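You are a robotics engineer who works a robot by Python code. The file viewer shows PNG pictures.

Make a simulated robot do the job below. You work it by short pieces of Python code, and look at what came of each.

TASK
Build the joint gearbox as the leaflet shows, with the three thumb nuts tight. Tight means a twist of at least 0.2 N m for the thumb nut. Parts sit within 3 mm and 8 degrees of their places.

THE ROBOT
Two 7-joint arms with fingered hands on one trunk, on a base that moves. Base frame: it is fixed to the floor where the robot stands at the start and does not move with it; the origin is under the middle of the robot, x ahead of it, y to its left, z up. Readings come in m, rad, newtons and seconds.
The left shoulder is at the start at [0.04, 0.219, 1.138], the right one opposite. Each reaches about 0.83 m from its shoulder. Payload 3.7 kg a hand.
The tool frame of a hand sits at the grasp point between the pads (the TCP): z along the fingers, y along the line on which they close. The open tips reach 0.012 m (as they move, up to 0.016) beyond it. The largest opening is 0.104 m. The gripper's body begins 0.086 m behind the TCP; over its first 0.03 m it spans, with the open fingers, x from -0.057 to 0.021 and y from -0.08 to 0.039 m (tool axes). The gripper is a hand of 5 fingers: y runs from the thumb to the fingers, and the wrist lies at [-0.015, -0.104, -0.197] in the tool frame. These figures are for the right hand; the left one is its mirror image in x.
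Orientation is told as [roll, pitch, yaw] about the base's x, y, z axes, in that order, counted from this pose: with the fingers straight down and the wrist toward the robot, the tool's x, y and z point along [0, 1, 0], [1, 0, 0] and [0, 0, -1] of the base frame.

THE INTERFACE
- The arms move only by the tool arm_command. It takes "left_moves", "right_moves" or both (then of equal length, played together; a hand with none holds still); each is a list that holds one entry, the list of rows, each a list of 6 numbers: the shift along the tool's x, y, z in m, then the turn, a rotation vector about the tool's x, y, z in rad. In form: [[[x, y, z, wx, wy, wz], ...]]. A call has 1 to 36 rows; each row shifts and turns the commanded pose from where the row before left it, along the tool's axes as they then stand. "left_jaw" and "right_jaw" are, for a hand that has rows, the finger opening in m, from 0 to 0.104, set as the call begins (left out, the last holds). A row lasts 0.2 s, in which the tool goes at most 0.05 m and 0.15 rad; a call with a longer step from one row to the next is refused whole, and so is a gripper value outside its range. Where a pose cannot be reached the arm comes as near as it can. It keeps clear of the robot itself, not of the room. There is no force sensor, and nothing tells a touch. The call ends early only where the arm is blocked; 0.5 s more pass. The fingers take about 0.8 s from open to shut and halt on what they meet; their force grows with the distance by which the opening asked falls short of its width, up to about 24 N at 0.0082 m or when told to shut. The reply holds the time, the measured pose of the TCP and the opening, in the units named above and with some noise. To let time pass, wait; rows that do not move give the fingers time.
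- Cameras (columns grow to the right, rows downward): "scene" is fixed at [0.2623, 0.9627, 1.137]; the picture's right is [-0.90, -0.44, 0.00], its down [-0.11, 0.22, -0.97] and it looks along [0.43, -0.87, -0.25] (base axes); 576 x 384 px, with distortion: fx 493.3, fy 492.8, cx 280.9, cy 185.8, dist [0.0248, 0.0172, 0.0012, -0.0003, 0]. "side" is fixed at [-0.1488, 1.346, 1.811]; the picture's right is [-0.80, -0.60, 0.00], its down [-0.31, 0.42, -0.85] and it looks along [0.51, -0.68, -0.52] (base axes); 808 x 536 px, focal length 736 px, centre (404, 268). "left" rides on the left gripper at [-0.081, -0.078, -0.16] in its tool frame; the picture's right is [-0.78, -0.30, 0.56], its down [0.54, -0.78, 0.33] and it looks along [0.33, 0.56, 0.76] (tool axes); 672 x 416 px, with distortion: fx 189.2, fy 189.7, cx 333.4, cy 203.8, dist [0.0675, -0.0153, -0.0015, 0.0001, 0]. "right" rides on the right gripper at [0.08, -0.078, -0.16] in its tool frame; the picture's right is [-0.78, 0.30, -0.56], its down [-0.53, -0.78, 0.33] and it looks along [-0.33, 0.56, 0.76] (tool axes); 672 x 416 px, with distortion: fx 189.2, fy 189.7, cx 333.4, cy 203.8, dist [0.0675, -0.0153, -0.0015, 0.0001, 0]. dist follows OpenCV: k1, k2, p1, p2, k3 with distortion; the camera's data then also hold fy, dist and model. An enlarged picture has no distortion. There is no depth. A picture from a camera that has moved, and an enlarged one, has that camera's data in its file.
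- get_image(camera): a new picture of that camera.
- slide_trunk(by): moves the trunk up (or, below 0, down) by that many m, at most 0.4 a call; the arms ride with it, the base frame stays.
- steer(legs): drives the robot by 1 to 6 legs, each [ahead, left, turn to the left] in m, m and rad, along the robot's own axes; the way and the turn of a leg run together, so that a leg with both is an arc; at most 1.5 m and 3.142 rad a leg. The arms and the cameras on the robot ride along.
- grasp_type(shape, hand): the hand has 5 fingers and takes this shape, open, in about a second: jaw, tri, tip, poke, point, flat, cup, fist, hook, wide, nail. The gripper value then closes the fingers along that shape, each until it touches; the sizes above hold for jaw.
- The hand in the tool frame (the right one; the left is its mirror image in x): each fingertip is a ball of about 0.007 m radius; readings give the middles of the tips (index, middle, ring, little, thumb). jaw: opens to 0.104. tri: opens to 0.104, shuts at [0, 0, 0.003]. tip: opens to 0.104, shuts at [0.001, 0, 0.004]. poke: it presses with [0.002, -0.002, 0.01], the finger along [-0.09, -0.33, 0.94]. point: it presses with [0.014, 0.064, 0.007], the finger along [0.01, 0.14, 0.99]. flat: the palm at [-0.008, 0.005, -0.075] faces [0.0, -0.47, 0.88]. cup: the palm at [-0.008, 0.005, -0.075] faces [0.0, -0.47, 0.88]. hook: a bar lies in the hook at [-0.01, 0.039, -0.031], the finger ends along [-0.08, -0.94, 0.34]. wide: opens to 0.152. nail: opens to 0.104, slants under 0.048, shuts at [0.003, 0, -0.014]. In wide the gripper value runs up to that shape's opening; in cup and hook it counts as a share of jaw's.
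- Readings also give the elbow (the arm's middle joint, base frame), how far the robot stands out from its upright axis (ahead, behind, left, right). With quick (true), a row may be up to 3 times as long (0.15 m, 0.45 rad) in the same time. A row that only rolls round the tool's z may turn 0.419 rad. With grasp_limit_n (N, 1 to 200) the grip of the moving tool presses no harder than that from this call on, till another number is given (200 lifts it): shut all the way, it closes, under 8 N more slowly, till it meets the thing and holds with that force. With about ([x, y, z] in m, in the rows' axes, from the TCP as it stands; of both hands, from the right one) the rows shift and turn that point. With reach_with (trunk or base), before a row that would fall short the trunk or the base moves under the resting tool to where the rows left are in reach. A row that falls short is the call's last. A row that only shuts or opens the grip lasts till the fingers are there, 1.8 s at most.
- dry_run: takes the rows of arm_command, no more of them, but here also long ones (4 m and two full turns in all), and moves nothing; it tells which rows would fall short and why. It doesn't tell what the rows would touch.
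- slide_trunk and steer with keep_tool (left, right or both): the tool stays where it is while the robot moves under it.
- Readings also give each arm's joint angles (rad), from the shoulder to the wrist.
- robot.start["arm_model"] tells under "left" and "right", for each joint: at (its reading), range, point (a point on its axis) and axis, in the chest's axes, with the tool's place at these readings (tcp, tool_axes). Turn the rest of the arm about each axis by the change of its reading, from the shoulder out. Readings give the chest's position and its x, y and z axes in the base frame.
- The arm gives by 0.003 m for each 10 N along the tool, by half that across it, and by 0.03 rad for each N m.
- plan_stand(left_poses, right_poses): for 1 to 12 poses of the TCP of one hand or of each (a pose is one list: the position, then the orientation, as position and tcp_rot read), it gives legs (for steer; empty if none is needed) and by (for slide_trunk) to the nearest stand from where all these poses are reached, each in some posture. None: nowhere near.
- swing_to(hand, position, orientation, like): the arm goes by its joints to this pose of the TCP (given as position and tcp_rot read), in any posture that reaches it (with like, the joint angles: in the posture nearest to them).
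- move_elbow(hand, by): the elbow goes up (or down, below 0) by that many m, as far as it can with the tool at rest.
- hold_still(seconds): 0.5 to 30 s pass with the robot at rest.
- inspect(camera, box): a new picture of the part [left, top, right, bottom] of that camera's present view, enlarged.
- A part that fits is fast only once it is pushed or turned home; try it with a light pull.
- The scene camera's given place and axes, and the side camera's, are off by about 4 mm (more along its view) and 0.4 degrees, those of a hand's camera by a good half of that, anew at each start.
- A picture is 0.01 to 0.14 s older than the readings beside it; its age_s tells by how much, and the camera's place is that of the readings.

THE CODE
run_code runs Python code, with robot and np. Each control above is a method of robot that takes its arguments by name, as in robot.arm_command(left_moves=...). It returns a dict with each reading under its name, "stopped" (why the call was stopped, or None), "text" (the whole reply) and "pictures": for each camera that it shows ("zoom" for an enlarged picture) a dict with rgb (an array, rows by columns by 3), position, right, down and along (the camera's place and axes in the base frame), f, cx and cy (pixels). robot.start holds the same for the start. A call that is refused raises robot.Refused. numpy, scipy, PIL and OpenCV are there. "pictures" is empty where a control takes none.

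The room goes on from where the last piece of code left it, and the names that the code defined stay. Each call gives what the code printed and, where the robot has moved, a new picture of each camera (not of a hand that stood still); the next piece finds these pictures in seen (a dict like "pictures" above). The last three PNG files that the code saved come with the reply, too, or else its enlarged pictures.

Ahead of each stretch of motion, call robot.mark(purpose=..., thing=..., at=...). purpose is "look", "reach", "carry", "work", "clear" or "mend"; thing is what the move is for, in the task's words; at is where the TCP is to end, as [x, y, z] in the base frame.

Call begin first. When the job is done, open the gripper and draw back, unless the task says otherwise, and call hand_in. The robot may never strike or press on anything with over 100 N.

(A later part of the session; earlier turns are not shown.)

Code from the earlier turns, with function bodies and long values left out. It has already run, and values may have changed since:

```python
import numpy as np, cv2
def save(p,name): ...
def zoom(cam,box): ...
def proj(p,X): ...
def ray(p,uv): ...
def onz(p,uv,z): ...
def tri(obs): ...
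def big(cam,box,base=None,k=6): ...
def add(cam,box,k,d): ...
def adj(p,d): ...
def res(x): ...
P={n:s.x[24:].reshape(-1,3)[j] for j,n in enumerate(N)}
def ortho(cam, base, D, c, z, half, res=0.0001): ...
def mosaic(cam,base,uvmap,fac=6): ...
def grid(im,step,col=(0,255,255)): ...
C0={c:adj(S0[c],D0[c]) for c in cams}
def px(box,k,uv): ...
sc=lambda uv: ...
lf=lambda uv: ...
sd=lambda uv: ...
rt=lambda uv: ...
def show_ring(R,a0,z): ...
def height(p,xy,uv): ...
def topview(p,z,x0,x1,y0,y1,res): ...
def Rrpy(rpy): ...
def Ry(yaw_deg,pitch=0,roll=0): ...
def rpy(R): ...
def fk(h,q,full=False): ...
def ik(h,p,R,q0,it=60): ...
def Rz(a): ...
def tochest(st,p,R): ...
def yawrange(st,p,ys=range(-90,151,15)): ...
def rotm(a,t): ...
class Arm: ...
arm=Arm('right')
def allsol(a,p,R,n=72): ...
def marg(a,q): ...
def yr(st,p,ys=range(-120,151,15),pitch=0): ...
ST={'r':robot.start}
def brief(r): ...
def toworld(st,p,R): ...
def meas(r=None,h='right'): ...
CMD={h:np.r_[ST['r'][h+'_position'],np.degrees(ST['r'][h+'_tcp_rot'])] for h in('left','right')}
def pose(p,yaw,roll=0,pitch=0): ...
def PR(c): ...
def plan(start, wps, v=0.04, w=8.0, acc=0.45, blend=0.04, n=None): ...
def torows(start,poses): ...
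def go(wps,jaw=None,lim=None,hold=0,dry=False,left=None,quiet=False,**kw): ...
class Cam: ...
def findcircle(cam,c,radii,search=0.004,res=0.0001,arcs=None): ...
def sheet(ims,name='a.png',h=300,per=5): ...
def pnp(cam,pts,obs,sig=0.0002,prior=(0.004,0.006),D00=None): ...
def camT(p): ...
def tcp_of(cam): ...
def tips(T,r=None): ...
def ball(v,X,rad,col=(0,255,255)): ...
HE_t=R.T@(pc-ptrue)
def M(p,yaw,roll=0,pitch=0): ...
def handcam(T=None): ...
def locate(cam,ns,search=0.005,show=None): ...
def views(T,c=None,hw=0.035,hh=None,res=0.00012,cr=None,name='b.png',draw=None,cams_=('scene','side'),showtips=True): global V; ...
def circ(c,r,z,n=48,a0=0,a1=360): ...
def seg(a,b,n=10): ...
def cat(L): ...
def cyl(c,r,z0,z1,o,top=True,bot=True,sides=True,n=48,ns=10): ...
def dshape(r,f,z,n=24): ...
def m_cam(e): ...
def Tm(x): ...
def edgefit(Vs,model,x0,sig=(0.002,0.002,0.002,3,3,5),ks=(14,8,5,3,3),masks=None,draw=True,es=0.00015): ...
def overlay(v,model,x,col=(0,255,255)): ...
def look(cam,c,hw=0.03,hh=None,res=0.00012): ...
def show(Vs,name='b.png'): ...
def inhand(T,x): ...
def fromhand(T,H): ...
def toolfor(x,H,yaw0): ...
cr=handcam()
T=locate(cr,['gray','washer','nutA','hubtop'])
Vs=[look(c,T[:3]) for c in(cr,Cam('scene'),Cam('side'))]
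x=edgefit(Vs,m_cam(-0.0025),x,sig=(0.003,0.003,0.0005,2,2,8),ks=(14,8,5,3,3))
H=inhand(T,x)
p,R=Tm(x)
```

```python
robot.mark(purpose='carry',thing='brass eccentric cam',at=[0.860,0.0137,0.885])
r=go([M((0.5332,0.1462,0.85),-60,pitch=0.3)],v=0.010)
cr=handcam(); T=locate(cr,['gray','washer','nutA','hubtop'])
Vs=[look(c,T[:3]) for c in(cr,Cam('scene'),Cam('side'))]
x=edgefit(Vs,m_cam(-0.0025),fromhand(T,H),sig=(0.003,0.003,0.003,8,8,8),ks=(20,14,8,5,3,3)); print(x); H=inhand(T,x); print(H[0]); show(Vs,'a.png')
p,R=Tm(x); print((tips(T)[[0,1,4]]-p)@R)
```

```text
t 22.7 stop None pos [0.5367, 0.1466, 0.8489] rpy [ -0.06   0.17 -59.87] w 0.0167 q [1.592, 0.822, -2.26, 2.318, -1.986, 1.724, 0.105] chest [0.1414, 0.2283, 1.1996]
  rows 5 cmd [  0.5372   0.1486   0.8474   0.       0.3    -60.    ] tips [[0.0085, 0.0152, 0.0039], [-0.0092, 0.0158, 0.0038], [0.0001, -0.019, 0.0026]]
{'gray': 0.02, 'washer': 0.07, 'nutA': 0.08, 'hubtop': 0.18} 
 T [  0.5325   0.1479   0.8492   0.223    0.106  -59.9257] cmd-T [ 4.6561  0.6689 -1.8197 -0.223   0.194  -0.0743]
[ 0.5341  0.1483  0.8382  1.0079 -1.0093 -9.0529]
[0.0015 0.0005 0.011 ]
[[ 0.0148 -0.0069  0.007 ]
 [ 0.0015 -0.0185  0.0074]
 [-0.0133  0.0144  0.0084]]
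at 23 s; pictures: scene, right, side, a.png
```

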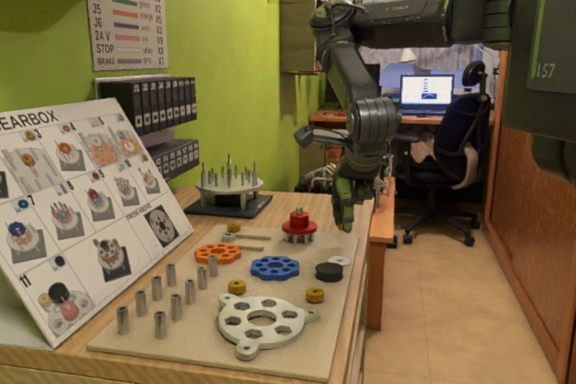

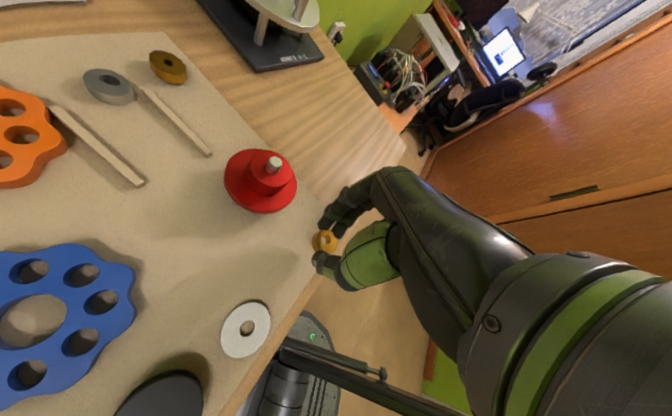

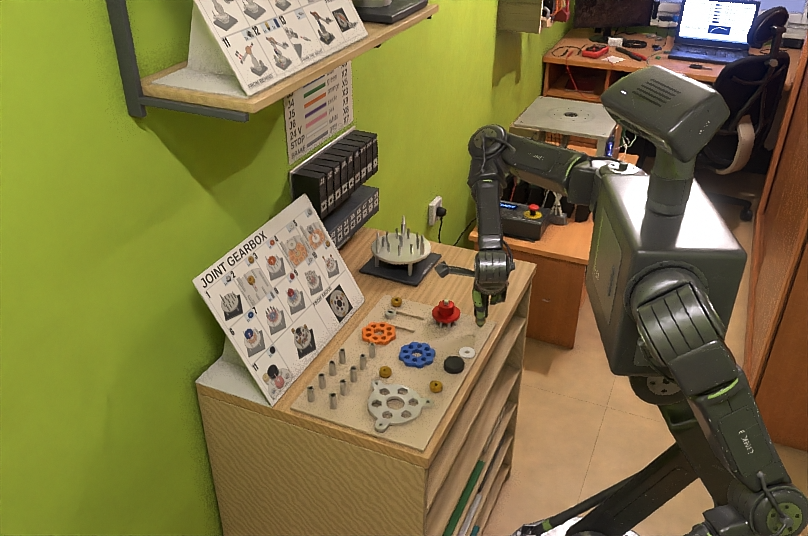

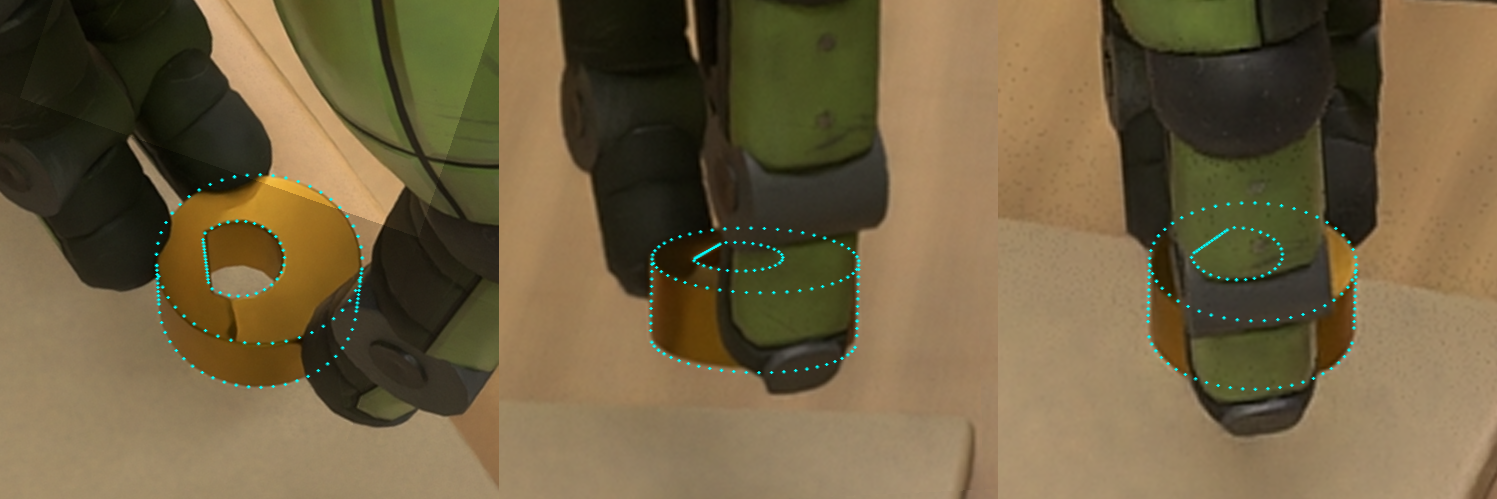

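```python
HP=dict(Rp=0.0457,rp=0.0025,hp=0.030,Rs=0.0657,rs=0.0056,hs=0.033,ht=0.0545,Rb=0.078,hsh=0.032)
def m_house(o,pins=range(9),studs=range(3),rim=True,shaft=True,HP=HP):
    L=[]
    for k in pins:
        a=np.radians(40*k); c=(HP['Rp']*np.cos(a),HP['Rp']*np.sin(a)); L+=cyl(c,HP['rp'],0.002,HP['hp']-0.003,o,top=False,bot=False,ns=8); L.append(circ(c,0.0014,HP['hp'],6))
    for k in studs:
        a=np.radians(60+120*k); c=(HP['Rs']*np.cos(a),HP['Rs']*np.sin(a)); L+=cyl(c,HP['rs'],0,HP['hs'],o,n=24,ns=12); L+=cyl(c,0.0025,HP['hs']+0.003,HP['ht']-0.001,o,top=False,bot=False,ns=8); L.append(circ(c,0.0018,HP['ht'],8))
    if rim: L.append(circ((0,0),HP['Rb'],0,160))
    if shaft: L+=cyl((0,0),0.005,0,HP['hsh'],o,top=False,bot=False)[:0]
    return cat(L)
XH=np.array([0.860,0.0137,0.861,0,0,2.0])
Vs=[look(c,XH[:3]+[0,0,0.015],0.09,0.065,res=0.0002) for c in(Cam('scene'),Cam('side'))]
xh=edgefit(Vs,m_house,XH,sig=(0.001,0.001,0.001,0.3,0.3,1),ks=(5,4,3,3),es=0.0003); print(xh); show(Vs,'a.png')
```

```text
[ 0.8602  0.014   0.8606 -0.0647 -0.44    1.9315]
at 23 s; pictures: a.png
```

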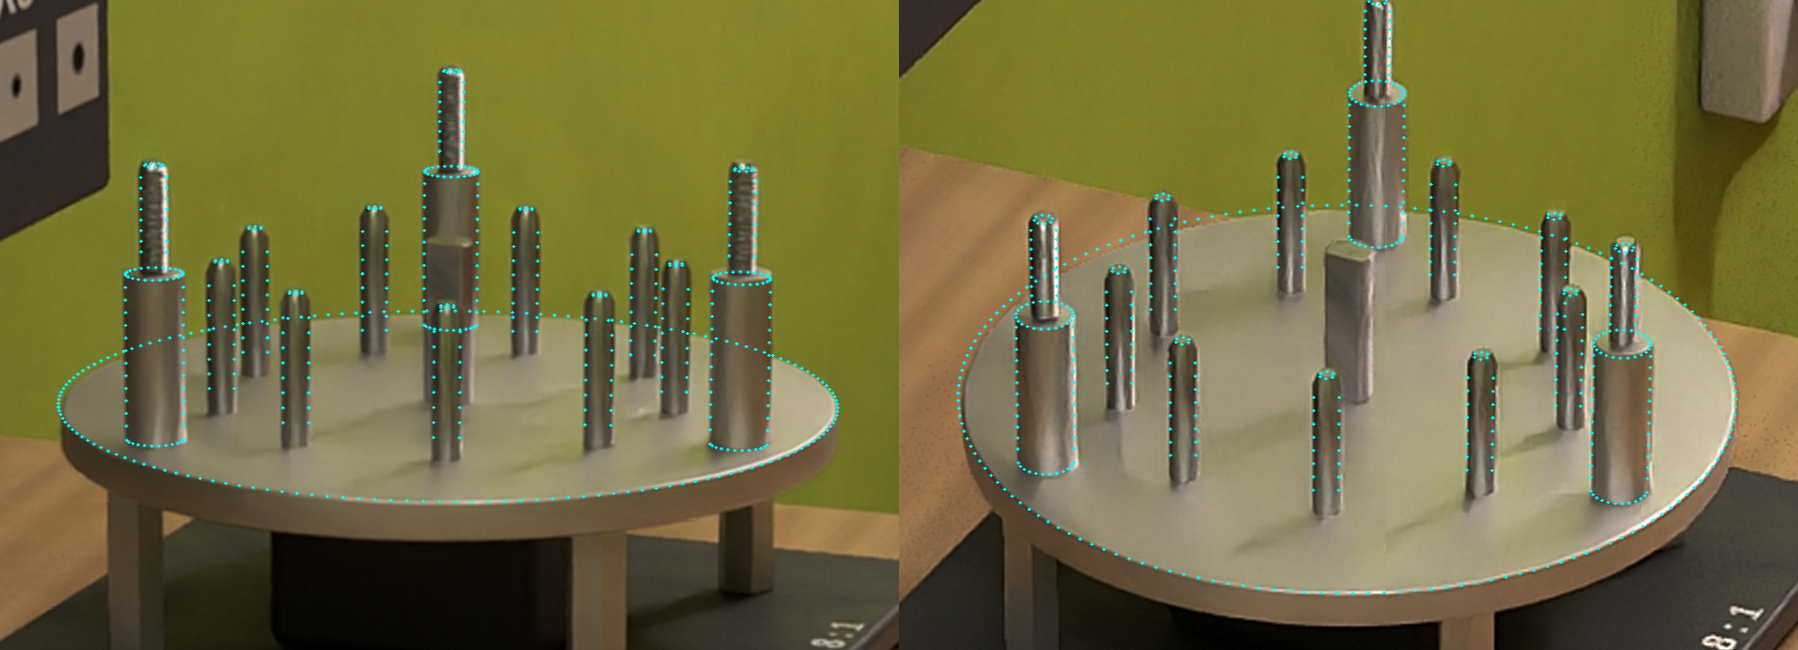

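```python
HP.update(rp=0.003,rs=0.006,Rb=0.0772,Rp=0.0456,Rs=0.0656)
XH=np.array([0.8601,0.0138,0.8608,0,0,1.95])
OFF=CMD['right']-T
def C(t): return t+np.r_[OFF[:3],0,0,0]
tg=toolfor(np.array([XH[0],XH[1],0.902,0,0,102]),H,50); tg[3:5]=0; print(tg)
wp=[M((0.56,0.14,0.94),-55),M((0.80,0.035,0.965),40),M((tg[0],tg[1],0.955),tg[5]),(C(tg),0.015)]
go(wp,dry=True,v=0.04,blend=[0.06,0.05,0.02])
```

```text
[ 0.8607  0.0126  0.913   0.      0.     51.1175]
19 right hand would fall short: row 15, 16, 17 (row 15: joint 7 at its end (1 is at the shoulder); short by 0.029 m and 0.14 rad; another posture of the arm reaches the last pose; with reach_with the robot looks for a place from which the rows are in reach)
right fingertips at the last pose, as now bent (base frame): [[0.868, 0.028, 0.909], [0.882, 0.017, 0.909], [0.882, -0.009, 0.978], [0.891, -0.016, 0.984], [0.853, -0.004, 0.91]]
at 23 s; pictures: scene, side
```

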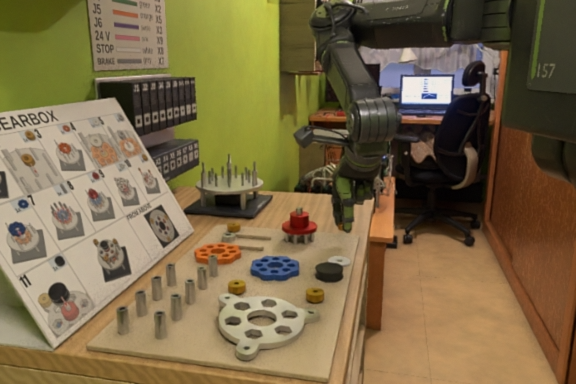

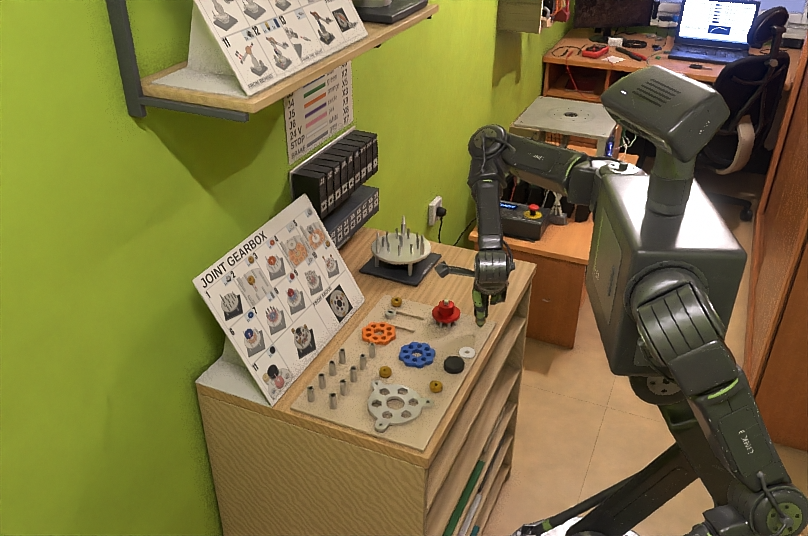

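```python
stp=(0.1405,0.229,34.3,1.199)
def sols(p,yaw,pitch=0,st=None):
    st=st or stp; pc,Rc=tochest(st,p,Ry(yaw,pitch)); q=allsol(arm,pc,Rc,n=48); return q
def elbow(q): return toworld(stp,fk('right',q,True)[2][3],np.eye(3))[0]
for q in sols(tg[:3],51):
    if q[1]<2.2: print(np.round(q,2),np.round(elbow(q),2),round(marg(arm,q),2))
def yr2(p,sign,ys=range(-120,151,15)):
    s=''
    for y in ys:
        q=sols(p,y)
        if len(q): q=q[(q[:,5]*sign>0)&(q[:,2]<0.3)&(q[:,2]>-2.5)&(q[:,1]<1.6)&((q[:,6]<1.5) if sign>0 else True)]
        s+=('|' if y==0 else '')+('.' if len(q)==0 else ('#' if marg(arm,q).max()>0.2 else 'o'))
    return s
for n,z in [('washer',0.82),('cap',0.82),('nutC',0.82),('nutB',0.82),('nutA',0.82),('gray',0.82),('orange',0.82),('blue',0.82),('hub',0.85),('cover',0.82),('R1',0.84),('R9',0.84),('shaft',0.90),('s1',0.91),('s2',0.91),('s3',0.91)]:
    print('  %-7s'%n,yr2(np.r_[P[n][:2],z],1),'   ',yr2(np.r_[P[n][:2],z],-1))
```

```text
[ 0.46  0.88  0.3   1.12  1.06 -1.45 -0.8 ] [ 0.52 -0.08  1.03] 0.55
[ 0.49  0.82  0.39  1.12  0.96 -1.51 -0.84] [ 0.53 -0.06  1.02] 0.49
[ 0.53  0.76  0.47  1.12  0.85 -1.57 -0.88] [ 0.53 -0.04  1.02] 0.44
[ 0.58  0.7   0.55  1.12  0.74 -1.62 -0.93] [ 0.53 -0.03  1.01] 0.38
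[ 0.63  0.64  0.64  1.12  0.63 -1.67 -0.99] [ 0.54 -0.01  1.01] 0.34
[ 0.68  0.59  0.72  1.12  0.51 -1.71 -1.05] [0.54 0.01 1.01] 0.3
[ 0.73  0.54  0.8   1.12  0.39 -1.74 -1.12] [0.55 0.03 1.01] 0.27
[ 0.79  0.5   0.89  1.12  0.27 -1.76 -1.19] [0.56 0.05 1.02] 0.25
[ 0.85  0.46  0.97  1.12  0.15 -1.78 -1.26] [0.56 0.06 1.02] 0.23
[ 0.91  0.42  1.06  1.12  0.02 -1.78 -1.33] [0.57 0.08 1.03] 0.23
[ 0.98  0.39  1.14  1.12 -0.1  -1.78 -1.41] [0.57 0.09 1.05] 0.23
[ 1.05  0.37  1.23  1.12 -0.23 -1.77 -1.48] [0.58 0.1  1.06] 0.24
[ 1.11  0.35  1.32  1.12 -0.35 -1.75 -1.55] [0.59 0.11 1.08] 0.26
[ 1.18  0.33  1.41  1.12 -0.47 -1.72 -1.62] [0.59 0.12 1.09] 0.29
[ 1.25  0.32  1.5   1.12 -0.59 -1.68 -1.68] [0.6  0.13 1.11] 0.33
[ 1.32  0.32  1.59  1.12 -0.7  -1.64 -1.74] [0.6  0.13 1.13] 0.37
[ 1.4   0.33  1.68  1.12 -0.81 -1.59 -1.79] [0.6  0.13 1.15] 0.42
[ 1.47  0.34  1.77  1.12 -0.92 -1.53 -1.84] [0.61 0.13 1.16] 0.48
[ 1.54  0.35  1.86  1.12 -1.03 -1.47 -1.88] [0.61 0.13 1.18] 0.54
[ 1.6   0.37  1.94  1.12 -1.13 -1.41 -1.91] [0.61 0.12 1.2 ] 0.6
[ 1.67  0.4   2.03  1.12 -1.24 -1.34 -1.94] [0.61 0.11 1.22] 0.53
[ 1.73  0.43  2.12  1.12 -1.34 -1.27 -1.96] [0.61 0.1  1.23] 0.45
[ 1.8   0.47  2.2   1.12 -1.44 -1.2  -1.97] [0.61 0.09 1.25] 0.36
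[ 1.86  0.51  2.29  1.12 -1.55 -1.13 -1.98] [0.61 0.08 1.26] 0.28
[ 1.91  0.56  2.37  1.12 -1.66 -1.06 -1.98] [0.61 0.06 1.27] 0.19
[ 1.97  0.61  2.45  1.12 -1.78 -0.98 -1.96] [0.6  0.04 1.28] 0.11
[ 2.02  0.66  2.54  1.12 -1.9  -0.91 -1.94] [0.6  0.03 1.29] 0.03
[ 1.91  1.35 -2.36  1.12  2.39 -0.72 -0.92] [ 0.54 -0.14  1.21] 0.2
[ 1.63  1.39 -1.98  1.12  2.23 -0.77 -0.85] [ 0.53 -0.14  1.2 ] 0.59
[ 1.25  1.4  -1.49  1.12  2.08 -0.83 -0.8 ] [ 0.53 -0.15  1.18] 0.78
[ 0.9   1.38 -1.03  1.12  1.94 -0.9  -0.76] [ 0.53 -0.15  1.16] 0.92
[ 0.66  1.33 -0.68  1.12  1.82 -0.96 -0.73] [ 0.52 -0.15  1.14] 1.04
[ 0.52  1.28 -0.44  1.12  1.7  -1.04 -0.71] [ 0.52 -0.14  1.12] 0.97
[ 0.45  1.21 -0.25  1.12  1.59 -1.11 -0.71] [ 0.52 -0.14  1.1 ] 0.9
[ 0.41  1.15 -0.11  1.12  1.48 -1.18 -0.71] [ 0.52 -0.13  1.09] 0.83
[ 0.41  1.08  0.01  1.12  1.38 -1.25 -0.72] [ 0.52 -0.12  1.07] 0.76
[ 0.41  1.01  0.11  1.12  1.27 -1.32 -0.74] [ 0.52 -0.11  1.06] 0.69
[ 0.43  0.95  0.21  1.12  1.17 -1.39 -0.77] [ 0.52 -0.09  1.04] 0.62
[ 0.46  0.88  0.3   1.12 -2.08  1.45  2.34] [ 0.52 -0.08  1.03] 0.55
[ 0.49  0.82  0.39  1.12 -2.18  1.51  2.3 ] [ 0.53 -0.06  1.02] 0.49
[ 0.53  0.76  0.47  1.12 -2.29  1.57  2.26] [ 0.53 -0.04  1.02] 0.44
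[ 0.58  0.7   0.55  1.12 -2.4   1.62  2.21] [ 0.53 -0.03  1.01] 0.38
[ 0.63  0.64  0.64  1.12 -2.52  1.67  2.15] [ 0.54 -0.01  1.01] 0.34
[ 0.68  0.59  0.72  1.12 -2.63  1.71  2.09] [0.54 0.01 1.01] 0.23
[ 0.73  0.54  0.8   1.12 -2.75  1.74  2.02] [0.55 0.03 1.01] 0.11
[1.11 0.35 1.32 1.12 2.79 1.75 1.59] [0.59 0.11 1.08] 0.07
[1.18 0.33 1.41 1.12 2.67 1.72 1.52] [0.59 0.12 1.09] 0.19
[1.25 0.32 1.5  1.12 2.55 1.68 1.46] [0.6  0.13 1.11] 0.31
[1.32 0.32 1.59 1.12 2.44 1.64 1.4 ] [0.6  0.13 1.13] 0.37
[1.4  0.33 1.68 1.12 2.33 1.59 1.35] [0.6  0.13 1.15] 0.42
[1.47 0.34 1.77 1.12 2.22 1.53 1.3 ] [0.61 0.13 1.16] 0.48
[1.54 0.35 1.86 1.12 2.11 1.47 1.26] [0.61 0.13 1.18] 0.54
[1.6  0.37 1.94 1.12 2.01 1.41 1.23] [0.61 0.12 1.2 ] 0.6
[1.67 0.4  2.03 1.12 1.91 1.34 1.2 ] [0.61 0.11 1.22] 0.53
[1.73 0.43 2.12 1.12 1.8  1.27 1.18] [0.61 0.1  1.23] 0.45
[1.8  0.47 2.2  1.12 1.7  1.2  1.17] [0.61 0.09 1.25] 0.36
[1.86 0.51 2.29 1.12 1.59 1.13 1.16] [0.61 0.08 1.26] 0.28
[1.91 0.56 2.37 1.12 1.48 1.06 1.17] [0.61 0.06 1.27] 0.19
[1.97 0.61 2.45 1.12 1.36 0.98 1.18] [0.6  0.04 1.28] 0.11
[2.02 0.66 2.54 1.12 1.24 0.91 1.2 ] [0.6  0.03 1.29] 0.03
[ 1.91  1.35 -2.36  1.12 -0.75  0.72  2.22] [ 0.54 -0.14  1.21] 0.2
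[ 1.63  1.39 -1.98  1.12 -0.92  0.77  2.29] [ 0.53 -0.14  1.2 ] 0.59
[ 1.25  1.4  -1.49  1.12 -1.06  0.83  2.34] [ 0.53 -0.15  1.18] 0.66
[ 0.9   1.38 -1.03  1.12 -1.2   0.9   2.38] [ 0.53 -0.15  1.16] 0.62
[ 0.66  1.33 -0.68  1.12 -1.32  0.96  2.41] [ 0.52 -0.15  1.14] 0.59
[ 0.52  1.28 -0.44  1.12 -1.44  1.04  2.43] [ 0.52 -0.14  1.12] 0.58
[ 0.45  1.21 -0.25  1.12 -1.55  1.11  2.43] [ 0.52 -0.14  1.1 ] 0.57
[ 0.41  1.15 -0.11  1.12 -1.66  1.18  2.43] [ 0.52 -0.13  1.09] 0.57
[ 0.41  1.08  0.01  1.12 -1.77  1.25  2.42] [ 0.52 -0.12  1.07] 0.58
[ 0.41  1.01  0.11  1.12 -1.87  1.32  2.4 ] [ 0.52 -0.11  1.06] 0.6
[ 0.43  0.95  0.21  1.12 -1.97  1.39  2.37] [ 0.52 -0.09  1.04] 0.62
[-0.94  2.17 -0.17  1.12 -2.7  -0.65 -1.6 ] [ 0.57 -0.06  1.29] 0.17
[-0.98  1.91  0.31  1.12  2.76 -0.64 -1.12] [ 0.55 -0.12  1.24] 0.1
[-1.07  1.85  0.51  1.12  2.57 -0.67 -1.01] [ 0.54 -0.13  1.23] 0.09
[-0.94  2.17 -0.17  1.12  0.45  0.65  1.54] [ 0.57 -0.06  1.29] 0.21
[-0.92  2.11 -0.08  1.12  0.24  0.62  1.66] [ 0.57 -0.08  1.28] 0.23
[-0.92  2.04  0.03  1.12  0.03  0.61  1.78] [ 0.56 -0.09  1.27] 0.23
[-0.94  1.97  0.16  1.12 -0.18  0.62  1.9 ] [ 0.55 -0.11  1.26] 0.22
[-0.98  1.91  0.31  1.12 -0.38  0.64  2.02] [ 0.55 -0.12  1.24] 0.17
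[-1.07  1.85  0.51  1.12 -0.58  0.67  2.13] [ 0.54 -0.13  1.23] 0.09
  washer  #######o|oo..oo#....     ####oooo|oooooo#####
  cap     ########|#oo.o##o..o     ###oooo#|#oooo######
  nutC    ########|###oo###..o     ###o.oo#|###########
  nutB    ########|######o..##     o..oo###|###########
  nutA    ########|####...####     oo######|###########
  gray    ########|####o..o###     oo######|###########
  orange  ########|#####...###     .oo#####|###########
  blue    ########|##oo##o..##     #oo.oo##|###########
  hub     ########|ooo##....##     #o.oo###|ooo########
  cover   ooo#####|#######..o#     oo.oo###|###########
  R1      ########|######..o##     .oo#####|###########
  R9      .......#|#####......     .......#|########...
  shaft   .#######|##.........     .#######|######.....
  s1      ..######|##.........     ..######|######.....
  s2      ..######|#..........     ..######|#####......
  s3      ########|#......###.     ########|#...######.
at 23 s; pictures: none, as the robot has not moved
```

```python
def near(q,qs): return qs[np.linalg.norm(qs-q,axis=1).argmin()]
def simswing(qa,qb):
    for t in np.linspace(0,1,9):
        p,R,pts,_=fk('right',qa+(qb-qa)*t,True); pw,Rw=toworld(stp,p,R); print('   ',np.round(pw,3),'tilt',round(np.degrees(np.arccos(-Rw[2,2]))),'cam',np.round(pw+Rw@HE_t,2),'elb',np.round(toworld(stp,pts[3],R)[0],2))
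qn=np.array(ST['r']['right_joint angles'])
qa=near(qn,sols((0.54,0.147,0.95),-60)); print(qa)
for like in ([0.9,1.38,-1.03,1.12,1.94,-0.9,-0.76],[1.4,1.3,-1.7,1.12,2.1,-0.8,-0.8]):
    qb=near(np.array(like),sols((0.85,0.02,0.97),51)); print(qb); simswing(qa,qb)
qa=near(np.array([1.5,1.0,-1.7,1.7,-1.5,1,-1.5]),sols((0.72,0.10,0.97),0)); print(qa); simswing(qa,qb)
```

```text
[ 1.9127  0.8871 -2.186   2.4465 -1.6853  1.8336  0.0217]
[ 1.0213  1.4502 -1.0391  1.2467  1.8719 -0.988  -0.6242]
Traceback (most recent call last):
  File "code32", line 9, in <module>
    qb=near(np.array(like),sols((0.85,0.02,0.97),51)); print(qb); simswing(qa,qb)
                                                                  ~~~~~~~~^^^^^^^
  File "code32", line 5, in simswing
    p,R,pts,_=fk('right',qa+(qb-qa)*t,True); pw,Rw=toworld(stp,p,R); print('   ',np.round(pw,3),'tilt',round(np.degrees(np.arccos(-Rw[2,2]))),'cam',np.round(pw+Rw@HE_t,2),'elb',np.round(toworld(stp,pts[3],R)[0],2))
                                                                                                       ~~~~~^^^^^^^^^^^^^^^^^^^^^^^^^^^^^^^^^
ValueError: cannot convert float NaN to integer
at 23 s; pictures: none, as the robot has not moved
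```

```python
def simswing(qa,qb):
    for t in np.linspace(0,1,9):
        p,R,pts,_=fk('right',qa+(qb-qa)*t,True); pw,Rw=toworld(stp,p,R); print('   ',np.round(pw,3),'tilt',round(np.degrees(np.arccos(min(1,-Rw[2,2])))),'cam',np.round(pw+Rw@HE_t,2),'elb',np.round(toworld(stp,pts[3],R)[0],2))
for like in ([0.9,1.38,-1.03,1.12,1.94,-0.9,-0.76],[1.4,1.3,-1.7,1.12,2.1,-0.8,-0.8]):
    qb=near(np.array(like),sols((0.85,0.02,0.97),51)); print(qb); simswing(qa,qb)
qa2=near(np.array([1.5,1.0,-1.7,1.7,-1.5,1,-1.5]),sols((0.72,0.10,0.97),0)); print(qa2); simswing(qa2,qb)
```

```text
[ 1.0213  1.4502 -1.0391  1.2467  1.8719 -0.988  -0.6242]
    [0.54  0.147 0.951] tilt 0 cam [0.57 0.25 1.11] elb [ 0.6  -0.01  1.26]
    [0.451 0.209 0.938] tilt 34 cam [0.59 0.25 1.07] elb [ 0.6  -0.03  1.24]
    [0.428 0.315 0.995] tilt 64 cam [0.6  0.25 1.05] elb [ 0.59 -0.05  1.21]
    [0.516 0.402 1.077] tilt 86 cam [0.63 0.25 1.05] elb [ 0.58 -0.07  1.2 ]
    [0.684 0.409 1.127] tilt 92 cam [0.68 0.23 1.05] elb [ 0.57 -0.09  1.18]
    [0.846 0.32  1.113] tilt 79 cam [0.72 0.19 1.05] elb [ 0.56 -0.11  1.17]
    [0.927 0.185 1.05 ] tilt 56 cam [0.75 0.13 1.06] elb [ 0.55 -0.13  1.17]
    [0.914 0.073 0.986] tilt 28 cam [0.75 0.07 1.08] elb [ 0.53 -0.14  1.17]
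    [0.85  0.019 0.97 ] tilt 0 cam [0.74 0.01 1.13] elb [ 0.52 -0.16  1.18]
[ 1.6683  1.4621 -1.7904  1.2467  1.9962 -0.9139 -0.6585]
    [0.54  0.147 0.951] tilt 0 cam [0.57 0.25 1.11] elb [ 0.6  -0.01  1.26]
    [0.459 0.193 0.939] tilt 31 cam [0.59 0.24 1.07] elb [ 0.59 -0.03  1.25]
    [0.439 0.292 0.987] tilt 59 cam [0.61 0.23 1.05] elb [ 0.59 -0.05  1.24]
    [0.524 0.382 1.061] tilt 80 cam [0.64 0.23 1.05] elb [ 0.58 -0.07  1.23]
    [0.686 0.394 1.113] tilt 87 cam [0.68 0.21 1.06] elb [ 0.57 -0.09  1.22]
    [0.845 0.31  1.11 ] tilt 78 cam [0.72 0.17 1.06] elb [ 0.56 -0.11  1.21]
    [0.926 0.178 1.057] tilt 56 cam [0.75 0.12 1.07] elb [ 0.55 -0.13  1.21]
    [0.913 0.068 0.994] tilt 29 cam [0.75 0.06 1.09] elb [ 0.53 -0.14  1.2 ]
    [0.85  0.019 0.97 ] tilt 0 cam [0.74 0.01 1.13] elb [ 0.52 -0.16  1.2 ]
[ 0.8261  1.5589 -0.9373  2.1709 -2.2674  1.2905 -1.8124]
    [0.72  0.099 0.97 ] tilt 0 cam [0.65 0.18 1.13] elb [ 0.49 -0.18  1.19]
    [0.677 0.178 0.97 ] tilt 37 cam [0.68 0.17 1.16] elb [ 0.5  -0.18  1.19]
    [0.686 0.243 1.035] tilt 74 cam [0.74 0.13 1.18] elb [ 0.5  -0.18  1.19]
    [0.761 0.253 1.117] tilt 105 cam [0.8  0.07 1.17] elb [ 0.5  -0.17  1.19]
    [0.866 0.195 1.159] tilt 118 cam [0.82 0.01 1.13] elb [ 0.51 -0.17  1.19]
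    [0.946 0.098 1.135] tilt 105 cam [ 0.81 -0.02  1.08] elb [ 0.51 -0.17  1.19]
    [0.963 0.015 1.061] tilt 74 cam [ 0.78 -0.02  1.05] elb [ 0.51 -0.17  1.19]
    [ 0.919 -0.013  0.989] tilt 38 cam [ 0.75 -0.    1.07] elb [ 0.52 -0.16  1.2 ]
    [0.85  0.019 0.97 ] tilt 0 cam [0.74 0.01 1.13] elb [ 0.52 -0.16  1.2 ]
at 23 s; pictures: none, as the robot has not moved
```

```python
for n,o in dict(leafTR=[('side',(305,194)),('scene',(115,97)),('left',(338,33))],leafBR=[('side',(364,303)),('scene',(194,232)),('left',(407,125))],leafTL=[('side',(193,280)),('left',(240,160))],ctlR_top=[('side',(377,135)),('scene',(195,78))],ctlR_low=[('side',(379,210)),('scene',(199,164))]).items():
    print(n,*tri([(C0[c],np.array(uv,float)) for c,uv in o]))
def dev(qa,qb):
    ps=np.array([toworld(stp,*fk('right',qa+(qb-qa)*t))[0] for t in np.linspace(0,1,9)]); d=ps[-1]-ps[0]; t=np.clip((ps-ps[0])@d/(d@d+1e-9),0,1)
    return np.linalg.norm(ps-ps[0]-t[:,None]*d,axis=1).max(),ps
for A in [((0.76,0.05,1.0),15,0),((0.80,0.03,1.0),15,0),((0.80,0.03,1.02),15,-20),((0.80,0.03,1.02),20,-30),((0.76,0.05,1.0),30,-20),((0.76,0.10,0.96),30,-20)]:
    qs=sols(*A); qs=qs[(qs[:,5]>0)&(qs[:,6]<0)&(qs[:,2]<-0.5)&(qs[:,0]>0.5)]
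    print(A)
    for qa in qs:
        qb=near(np.array([qa[0],1.4,qa[2],1.2,2,-0.9,-0.7]),sols((0.84,0.02,0.98),45,0)); qb2=qa+np.array([0,0,0,0,np.pi,-2*qa[5],np.pi])
        d,ps=dev(qa,qb); print('  ',np.round(qa,2),np.round(elbow(qa),2),'dev',round(d,3),np.round(ps.max(0),2),np.round(ps.min(0),2),'inplace',round(dev(qa,qb2)[0],3))
```

```text
leafTR [0.9695 0.2396 1.0669] [0.0015 0.001  0.0007]
leafBR [0.8293 0.2031 0.8019] [0.0044 0.0027 0.0025]
leafTL [0.8762 0.6441 1.0673] [0.0002 0.0002]
ctlR_top [ 1.0292 -0.1027  1.0918] [0.0003 0.0003]
ctlR_low [ 1.031  -0.107   0.8658] [0.0005 0.0005]
((0.76, 0.05, 1.0), 15, 0)
   [ 0.84  1.73 -0.93  1.97 -1.95  0.95 -2.36] [ 0.46 -0.2   1.23] dev 0.267 [0.96 0.19 1.22] [ 0.75 -0.03  0.98] inplace 0.239
   [ 1.58  1.69 -1.58  1.97 -1.99  1.06 -2.41] [ 0.46 -0.2   1.2 ] dev 0.252 [0.96 0.19 1.21] [ 0.74 -0.03  0.98] inplace 0.26
   [ 2.31  1.73 -2.23  1.97 -2.03  1.16 -2.47] [ 0.46 -0.2   1.17] dev 0.264 [0.96 0.19 1.22] [ 0.74 -0.03  0.98] inplace 0.28
   [ 2.68  1.81 -2.52  1.97 -2.08  1.26 -2.52] [ 0.46 -0.2   1.14] dev 0.271 [0.96 0.18 1.24] [ 0.74 -0.03  0.98] inplace 0.3
((0.8, 0.03, 1.0), 15, 0)
   [ 1.08  1.65 -1.12  1.79 -1.89  0.97 -2.54] [ 0.47 -0.2   1.21] dev 0.271 [0.97 0.17 1.23] [ 0.79 -0.04  0.98] inplace 0.251
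   [ 2.3   1.66 -2.25  1.79 -1.95  1.07 -2.59] [ 0.47 -0.2   1.18] dev 0.261 [0.97 0.17 1.22] [ 0.79 -0.04  0.98] inplace 0.27
((0.8, 0.03, 1.02), 15, -20)
   [ 0.75  1.87 -1.03  2.01 -2.46  0.54 -1.93] [ 0.43 -0.21  1.26] dev 0.229 [0.96 0.14 1.21] [ 0.79 -0.07  0.98] inplace 0.138
   [ 1.11  1.82 -1.3   2.01 -2.39  0.62 -2.09] [ 0.43 -0.22  1.23] dev 0.196 [0.95 0.13 1.17] [ 0.79 -0.07  0.98] inplace 0.161
   [ 1.55  1.81 -1.65  2.01 -2.35  0.7  -2.22] [ 0.43 -0.22  1.2 ] dev 0.205 [0.95 0.14 1.19] [ 0.78 -0.06  0.98] inplace 0.184
   [ 1.96  1.84 -1.97  2.01 -2.32  0.78 -2.34] [ 0.42 -0.22  1.17] dev 0.215 [0.95 0.14 1.2 ] [ 0.78 -0.06  0.98] inplace 0.206
   [ 2.28  1.89 -2.2   2.01 -2.31  0.86 -2.45] [ 0.42 -0.22  1.13] dev 0.224 [0.95 0.14 1.22] [ 0.78 -0.06  0.98] inplace 0.227
   [ 2.51  1.96 -2.34  2.01 -2.32  0.95 -2.54] [ 0.42 -0.21  1.1 ] dev 0.233 [0.95 0.13 1.23] [ 0.78 -0.07  0.98] inplace 0.246
   [ 2.68  2.04 -2.43  2.01 -2.33  1.03 -2.64] [ 0.42 -0.2   1.07] dev 0.242 [0.95 0.13 1.24] [ 0.78 -0.07  0.98] inplace 0.265
   [ 2.82  2.12 -2.47  2.01 -2.35  1.11 -2.73] [ 0.42 -0.18  1.05] dev 0.251 [0.95 0.12 1.25] [ 0.78 -0.08  0.98] inplace 0.283
   [ 2.94  2.21 -2.49  2.01 -2.38  1.19 -2.82] [ 0.43 -0.16  1.02] dev 0.261 [0.95 0.12 1.26] [ 0.78 -0.09  0.98] inplace 0.299
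((0.8, 0.03, 1.02), 20, -30)
   [ 1.2   1.88 -1.51  2.03 -2.86  0.4  -1.74] [ 0.41 -0.23  1.23] dev 0.198 [0.95 0.1  1.16] [ 0.79 -0.09  0.98] inplace 0.103
   [ 1.55  1.89 -1.76  2.03 -2.68  0.44 -2.  ] [ 0.4  -0.23  1.2 ] dev 0.202 [0.95 0.11 1.17] [ 0.79 -0.09  0.98] inplace 0.125
   [ 1.87  1.92 -1.99  2.03 -2.55  0.5  -2.22] [ 0.4  -0.23  1.16] dev 0.208 [0.95 0.11 1.18] [ 0.79 -0.09  0.98] inplace 0.148
   [ 2.12  1.97 -2.15  2.03 -2.45  0.57 -2.4 ] [ 0.39 -0.23  1.13] dev 0.216 [0.95 0.11 1.2 ] [ 0.79 -0.09  0.98] inplace 0.169
   [ 2.33  2.03 -2.27  2.03 -2.39  0.65 -2.56] [ 0.39 -0.22  1.1 ] dev 0.225 [0.94 0.1  1.21] [ 0.79 -0.09  0.98] inplace 0.191
   [ 2.5   2.11 -2.34  2.03 -2.35  0.73 -2.69] [ 0.39 -0.21  1.07] dev 0.234 [0.94 0.1  1.22] [ 0.79 -0.09  0.98] inplace 0.211
   [ 2.64  2.18 -2.38  2.03 -2.33  0.81 -2.8 ] [ 0.39 -0.19  1.04] dev 0.243 [0.94 0.09 1.23] [ 0.79 -0.1   0.98] inplace 0.231
   [ 2.76  2.26 -2.4   2.03 -2.32  0.89 -2.91] [ 0.39 -0.17  1.02] dev 0.253 [0.94 0.09 1.24] [ 0.78 -0.11  0.98] inplace 0.25
((0.76, 0.05, 1.0), 30, -20)
   [ 0.6   1.96 -1.05  2.06 -2.64  0.22 -1.84] [ 0.42 -0.21  1.29] dev 0.239 [0.95 0.12 1.2 ] [ 0.76 -0.1   0.98] inplace 0.085
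   [ 0.87  1.91 -1.24  2.06 -2.34  0.29 -2.21] [ 0.42 -0.22  1.26] dev 0.239 [0.95 0.13 1.2 ] [ 0.76 -0.09  0.98] inplace 0.11
   [ 1.2   1.89 -1.47  2.06 -2.18  0.38 -2.44] [ 0.41 -0.23  1.23] dev 0.193 [0.94 0.11 1.16] [ 0.76 -0.08  0.98] inplace 0.135
   [ 1.54  1.89 -1.72  2.06 -2.11  0.48 -2.59] [ 0.4  -0.23  1.2 ] dev 0.203 [0.95 0.12 1.17] [ 0.76 -0.08  0.98] inplace 0.16
   [ 1.86  1.92 -1.95  2.06 -2.07  0.58 -2.71] [ 0.4  -0.23  1.17] dev 0.215 [0.95 0.12 1.18] [ 0.76 -0.07  0.98] inplace 0.184
   [ 2.12  1.97 -2.12  2.06 -2.05  0.68 -2.8 ] [ 0.39 -0.23  1.13] dev 0.227 [0.94 0.12 1.2 ] [ 0.76 -0.07  0.98] inplace 0.207
   [ 2.33  2.03 -2.24  2.06 -2.05  0.78 -2.88] [ 0.39 -0.22  1.1 ] dev 0.239 [0.94 0.12 1.21] [ 0.75 -0.08  0.98] inplace 0.229
   [ 2.51  2.1  -2.31  2.06 -2.07  0.88 -2.96] [ 0.39 -0.21  1.07] dev 0.25 [0.94 0.12 1.22] [ 0.75 -0.08  0.98] inplace 0.25
((0.76, 0.1, 0.96), 30, -20)
   [ 0.77  1.75 -1.19  2.08 -2.75  0.42 -1.84] [ 0.46 -0.2   1.23] dev 0.213 [0.96 0.18 1.17] [ 0.75 -0.07  0.96] inplace 0.112
   [ 1.41  1.74 -1.74  2.08 -2.59  0.48 -2.08] [ 0.45 -0.21  1.2 ] dev 0.182 [0.95 0.17 1.14] [ 0.75 -0.06  0.96] inplace 0.135
   [ 1.94  1.78 -2.2   2.08 -2.48  0.54 -2.27] [ 0.44 -0.22  1.17] dev 0.19 [0.95 0.17 1.15] [ 0.75 -0.06  0.96] inplace 0.158
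   [ 2.27  1.86 -2.44  2.08 -2.4   0.62 -2.44] [ 0.43 -0.21  1.14] dev 0.196 [0.95 0.16 1.16] [ 0.75 -0.06  0.96] inplace 0.18
   [ 2.47  1.94 -2.56  2.08 -2.35  0.7  -2.57] [ 0.42 -0.21  1.11] dev 0.201 [0.94 0.16 1.17] [ 0.75 -0.07  0.96] inplace 0.202
at 23 s; pictures: none, as the robot has not moved
```

```python
wp=[M((0.56,0.14,0.95),-55),M((0.75,0.05,1.0),28,pitch=-20)]
ps=plan(CMD['right'],wp,v=0.04,blend=0.08); d=robot.dry_run(right_moves=[torows(CMD['right'],ps)]); print(len(ps),d['text'])
if 'every row' in d['text']:
    r=go(wp,v=0.04,blend=0.08)
    qa=np.array(r['right_joint angles']); qs=sols((0.775,0.04,1.0),40,-18); qs=qs[qs[:,5]<0]
    for qb in qs[np.argsort(np.linalg.norm(qs[:,:4]-qa[:4],axis=1))[:4]]:
        d,ps=dev(qa,qb); print(np.round(qb,2),np.round(elbow(qb),2),round(d,3),ps.max(0),ps.min(0))
```

```text
15 every row is in reach
right fingertips at the last pose, as now bent (base frame): [[0.764, 0.064, 1.001], [0.772, 0.048, 1.001], [0.743, 0.014, 1.059], [0.746, 0.002, 1.065], [0.74, 0.041, 0.991]]
t 26.2 stop None pos [0.7569, 0.0472, 0.9999] rpy [  0.17 -19.77  27.85] w 0.0171 q [1.794, 1.927, -1.899, 2.086, -2.142, 0.579, -2.602] chest [0.1407, 0.2277, 1.1985]
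  rows 15 cmd [  0.7547   0.0507   0.9982   0.     -20.      28.    ] tips [[0.0085, 0.0152, 0.0039], [-0.0084, 0.014, 0.004], [0.0001, -0.019, 0.0026]]
[ 1.74  1.86 -1.84  1.87  1.62 -0.54 -0.15] [ 0.41 -0.23  1.18] 0.18 [0.8544 0.1358 1.1703] [ 0.7328 -0.0044  0.9998]
[ 2.05  1.9  -2.05  1.87  1.54 -0.65 -0.15] [ 0.41 -0.23  1.15] 0.194 [0.8599 0.1355 1.1852] [ 0.7356 -0.0179  0.9997]
[ 1.39  1.85 -1.58  1.87  1.71 -0.43 -0.18] [ 0.42 -0.23  1.21] 0.166 [0.8478 0.1334 1.1562] [0.7299 0.0054 0.9998]
[ 2.3   1.96 -2.2   1.87  1.48 -0.75 -0.16] [ 0.41 -0.22  1.12] 0.209 [0.8637 0.1328 1.2006] [ 0.7385 -0.0348  0.9996]
at 26 s; pictures: scene, right, side
```

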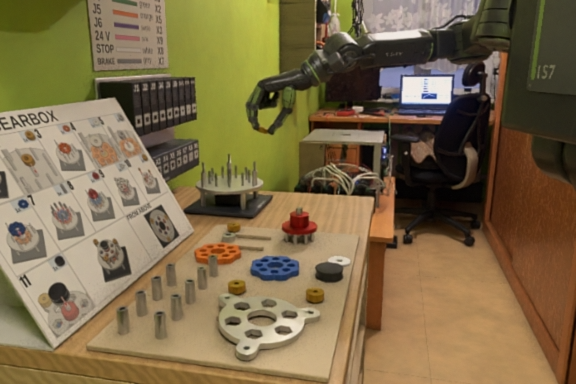

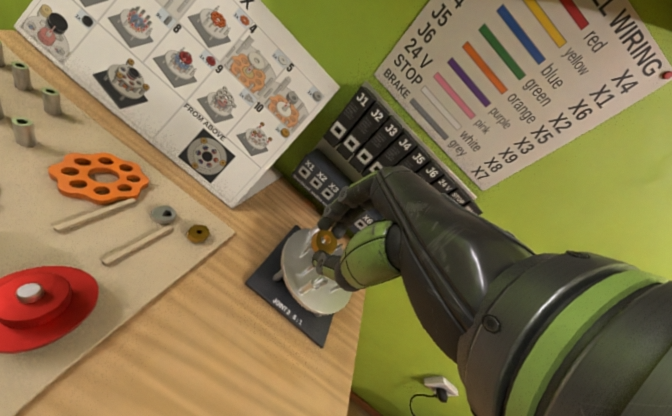

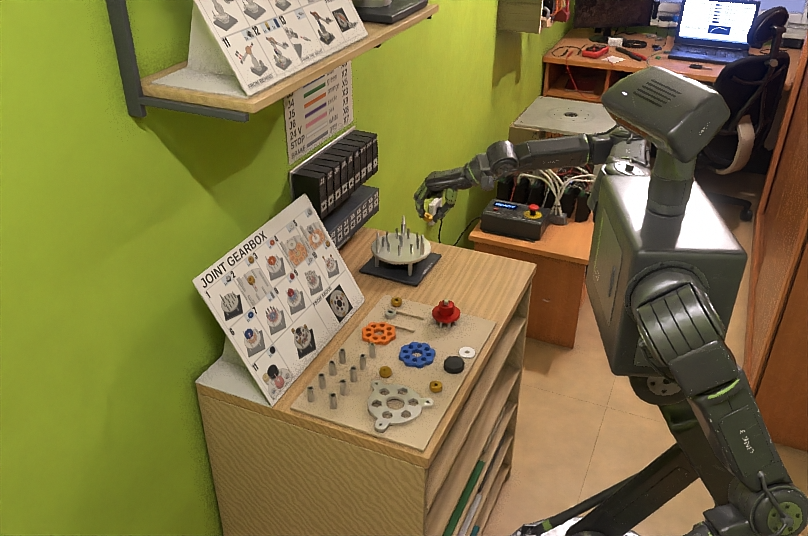

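```python
T=CMD['right']-np.r_[OFF[:3],0,0,0]; p,R=PR(T)
vprof=look(Cam('scene'),p+R@np.array([0,0,-0.04]),0.09,0.075,res=0.00015)
# mark tool axes
for yy in np.arange(-0.08,0.081,0.02):
    a,b=proj(vprof,np.array([p+R@[0.008,yy,0.02],p+R@[0.008,yy,-0.12]])); cv2.line(vprof['rgb'],tuple(int(i) for i in a),tuple(int(i) for i in b),(0,255,255),1)
for zz in np.arange(-0.12,0.021,0.02):
    a,b=proj(vprof,np.array([p+R@[0.008,-0.08,zz],p+R@[0.008,0.08,zz]])); cv2.line(vprof['rgb'],tuple(int(i) for i in a),tuple(int(i) for i in b),(0,255,255),1)
vprof['rgb']=cv2.addWeighted(vprof['rgb'],0.3,vprof['raw'],0.7,0); show([vprof],'a.png')
B=M((0.78,0.038,1.0),40,pitch=-18)
r=robot.swing_to(hand='right',position=[float(i) for i in B[:3]],orientation=[float(i) for i in np.radians(B[3:])],like=[1.39,1.85,-1.58,1.87,1.71,-0.43,-0.18]); brief(r); print(r['right_fingertips'])
CMD['right']=B.copy()
tg=toolfor(np.array([XH[0],XH[1],0.904,0,0,102]),H,50); tg[3:5]=0
wp=[M((tg[0],tg[1],0.96),tg[5]),(C(tg),0.015)]
go(wp,dry=True,v=0.03,blend=0.03)
```

```text
Traceback (most recent call last):
  File "code36", line 11, in <module>
    r=robot.swing_to(hand='right',position=[float(i) for i in B[:3]],orientation=[float(i) for i in np.radians(B[3:])],like=[1.39,1.85,-1.58,1.87,1.71,-0.43,-0.18]); brief(r); print(r['right_fingertips'])
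Refused: it found no way there; nothing moved
at 26 s; pictures: scene, side, a.png
```

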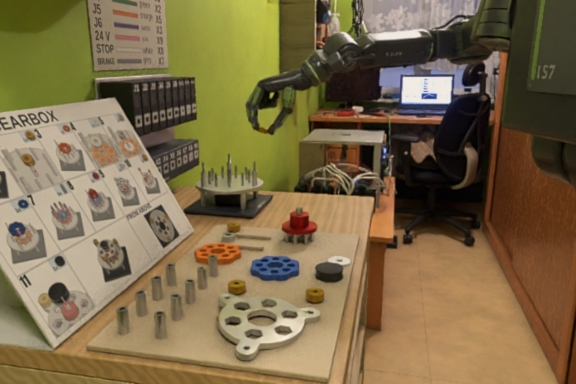

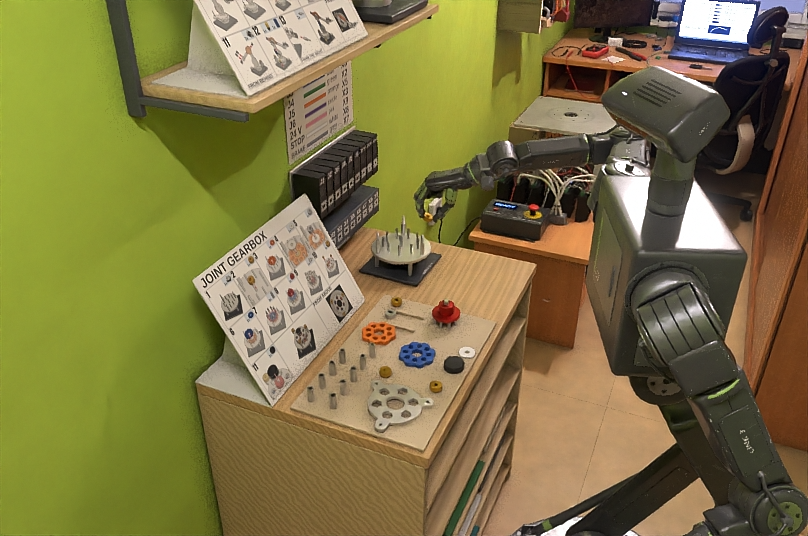

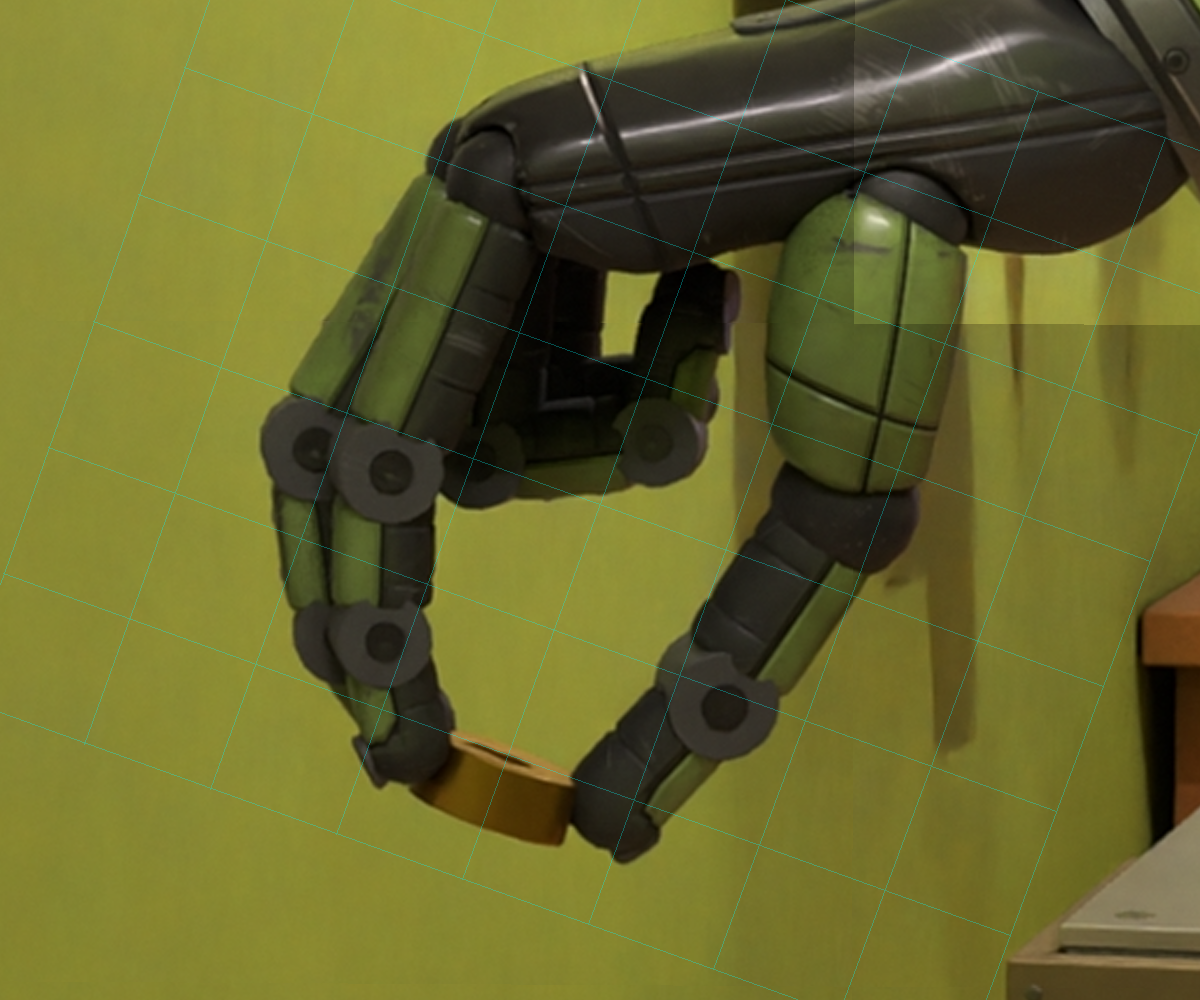

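```python
qa=np.array(ST['r']['right_joint angles'])
for qb in [np.r_[qa[:4],1.0,-0.58,0.54],np.r_[qa[:4],1.0,-0.3,0.54],np.r_[qa[:4],0.9,-0.2,0.6],np.r_[qa[:3],1.9,1.2,-0.3,0.3],np.r_[qa[:3],1.8,1.3,-0.4,0.2],np.r_[qa[:3],1.6,1.4,-0.5,0.1]]:
    d,ps=dev(qa,qb); p,R=toworld(stp,*fk('right',qb)); print(np.round(qb,2),round(d,3),p,np.degrees(rpy(R)),ps.max(0),ps.min(0))
```

```text
[ 1.79  1.93 -1.9   2.09  1.   -0.58  0.54] 0.18 [0.7559 0.0478 1.0008] [  0.1692 -19.8704  27.908 ] [0.8223 0.1428 1.1705] [0.7288 0.027  1.0008]
[ 1.79  1.93 -1.9   2.09  1.   -0.3   0.54] 0.115 [0.7649 0.0885 1.0465] [  4.5593 -33.8253  32.8149] [0.8057 0.1432 1.1571] [0.7215 0.048  1.0009]
[ 1.79  1.93 -1.9   2.09  0.9  -0.2   0.6 ] 0.09 [0.7689 0.0976 1.0661] [  2.962  -39.5843  35.8825] [0.7981 0.1451 1.1508] [0.7201 0.048  1.0009]
[ 1.79  1.93 -1.9   1.9   1.2  -0.3   0.3 ] 0.145 [0.8082 0.0196 1.0313] [  1.5144 -31.5093  27.8327] [0.8427 0.1289 1.1544] [0.7329 0.0037 1.0009]
[ 1.79  1.93 -1.9   1.8   1.3  -0.4   0.2 ] 0.163 [ 0.8174 -0.0279  1.0067] [  0.6824 -24.9152  23.2405] [0.8616 0.121  1.1562] [ 0.7371 -0.0473  1.0009]
[ 1.79  1.93 -1.9   1.6   1.4  -0.5   0.1 ] 0.176 [ 0.8308 -0.1175  0.9806] [ -0.3063 -17.887   13.9397] [0.8828 0.1032 1.1544] [ 0.7452 -0.139   0.9806]
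at 26 s; pictures: none, as the robot has not moved
```

```python
for qb in [np.r_[qa[:3],1.9,1.2,-0.3,0.3],np.r_[qa[:4],1.0,-0.3,0.54],np.r_[qa[:4],0.9,-0.2,0.6]]:
    p,R=toworld(stp,*fk('right',qb)); B=np.r_[p,np.degrees(rpy(R))]
    try:
        r=robot.swing_to(hand='right',position=[float(i) for i in B[:3]],orientation=[float(i) for i in np.radians(B[3:])],like=[float(i) for i in qb]); brief(r); print(r['right_fingertips'],B)
        CMD['right']=B.copy(); break
    except robot.Refused as e: print(qb,e)
```

```text
[ 1.794  1.927 -1.899  1.9    1.2   -0.3    0.3  ] it found no way there; nothing moved
[ 1.794  1.927 -1.899  2.086  1.    -0.3    0.54 ] it found no way there; nothing moved
[ 1.794  1.927 -1.899  2.086  0.9   -0.2    0.6  ] it found no way there; nothing moved
at 26 s; pictures: scene, side
```

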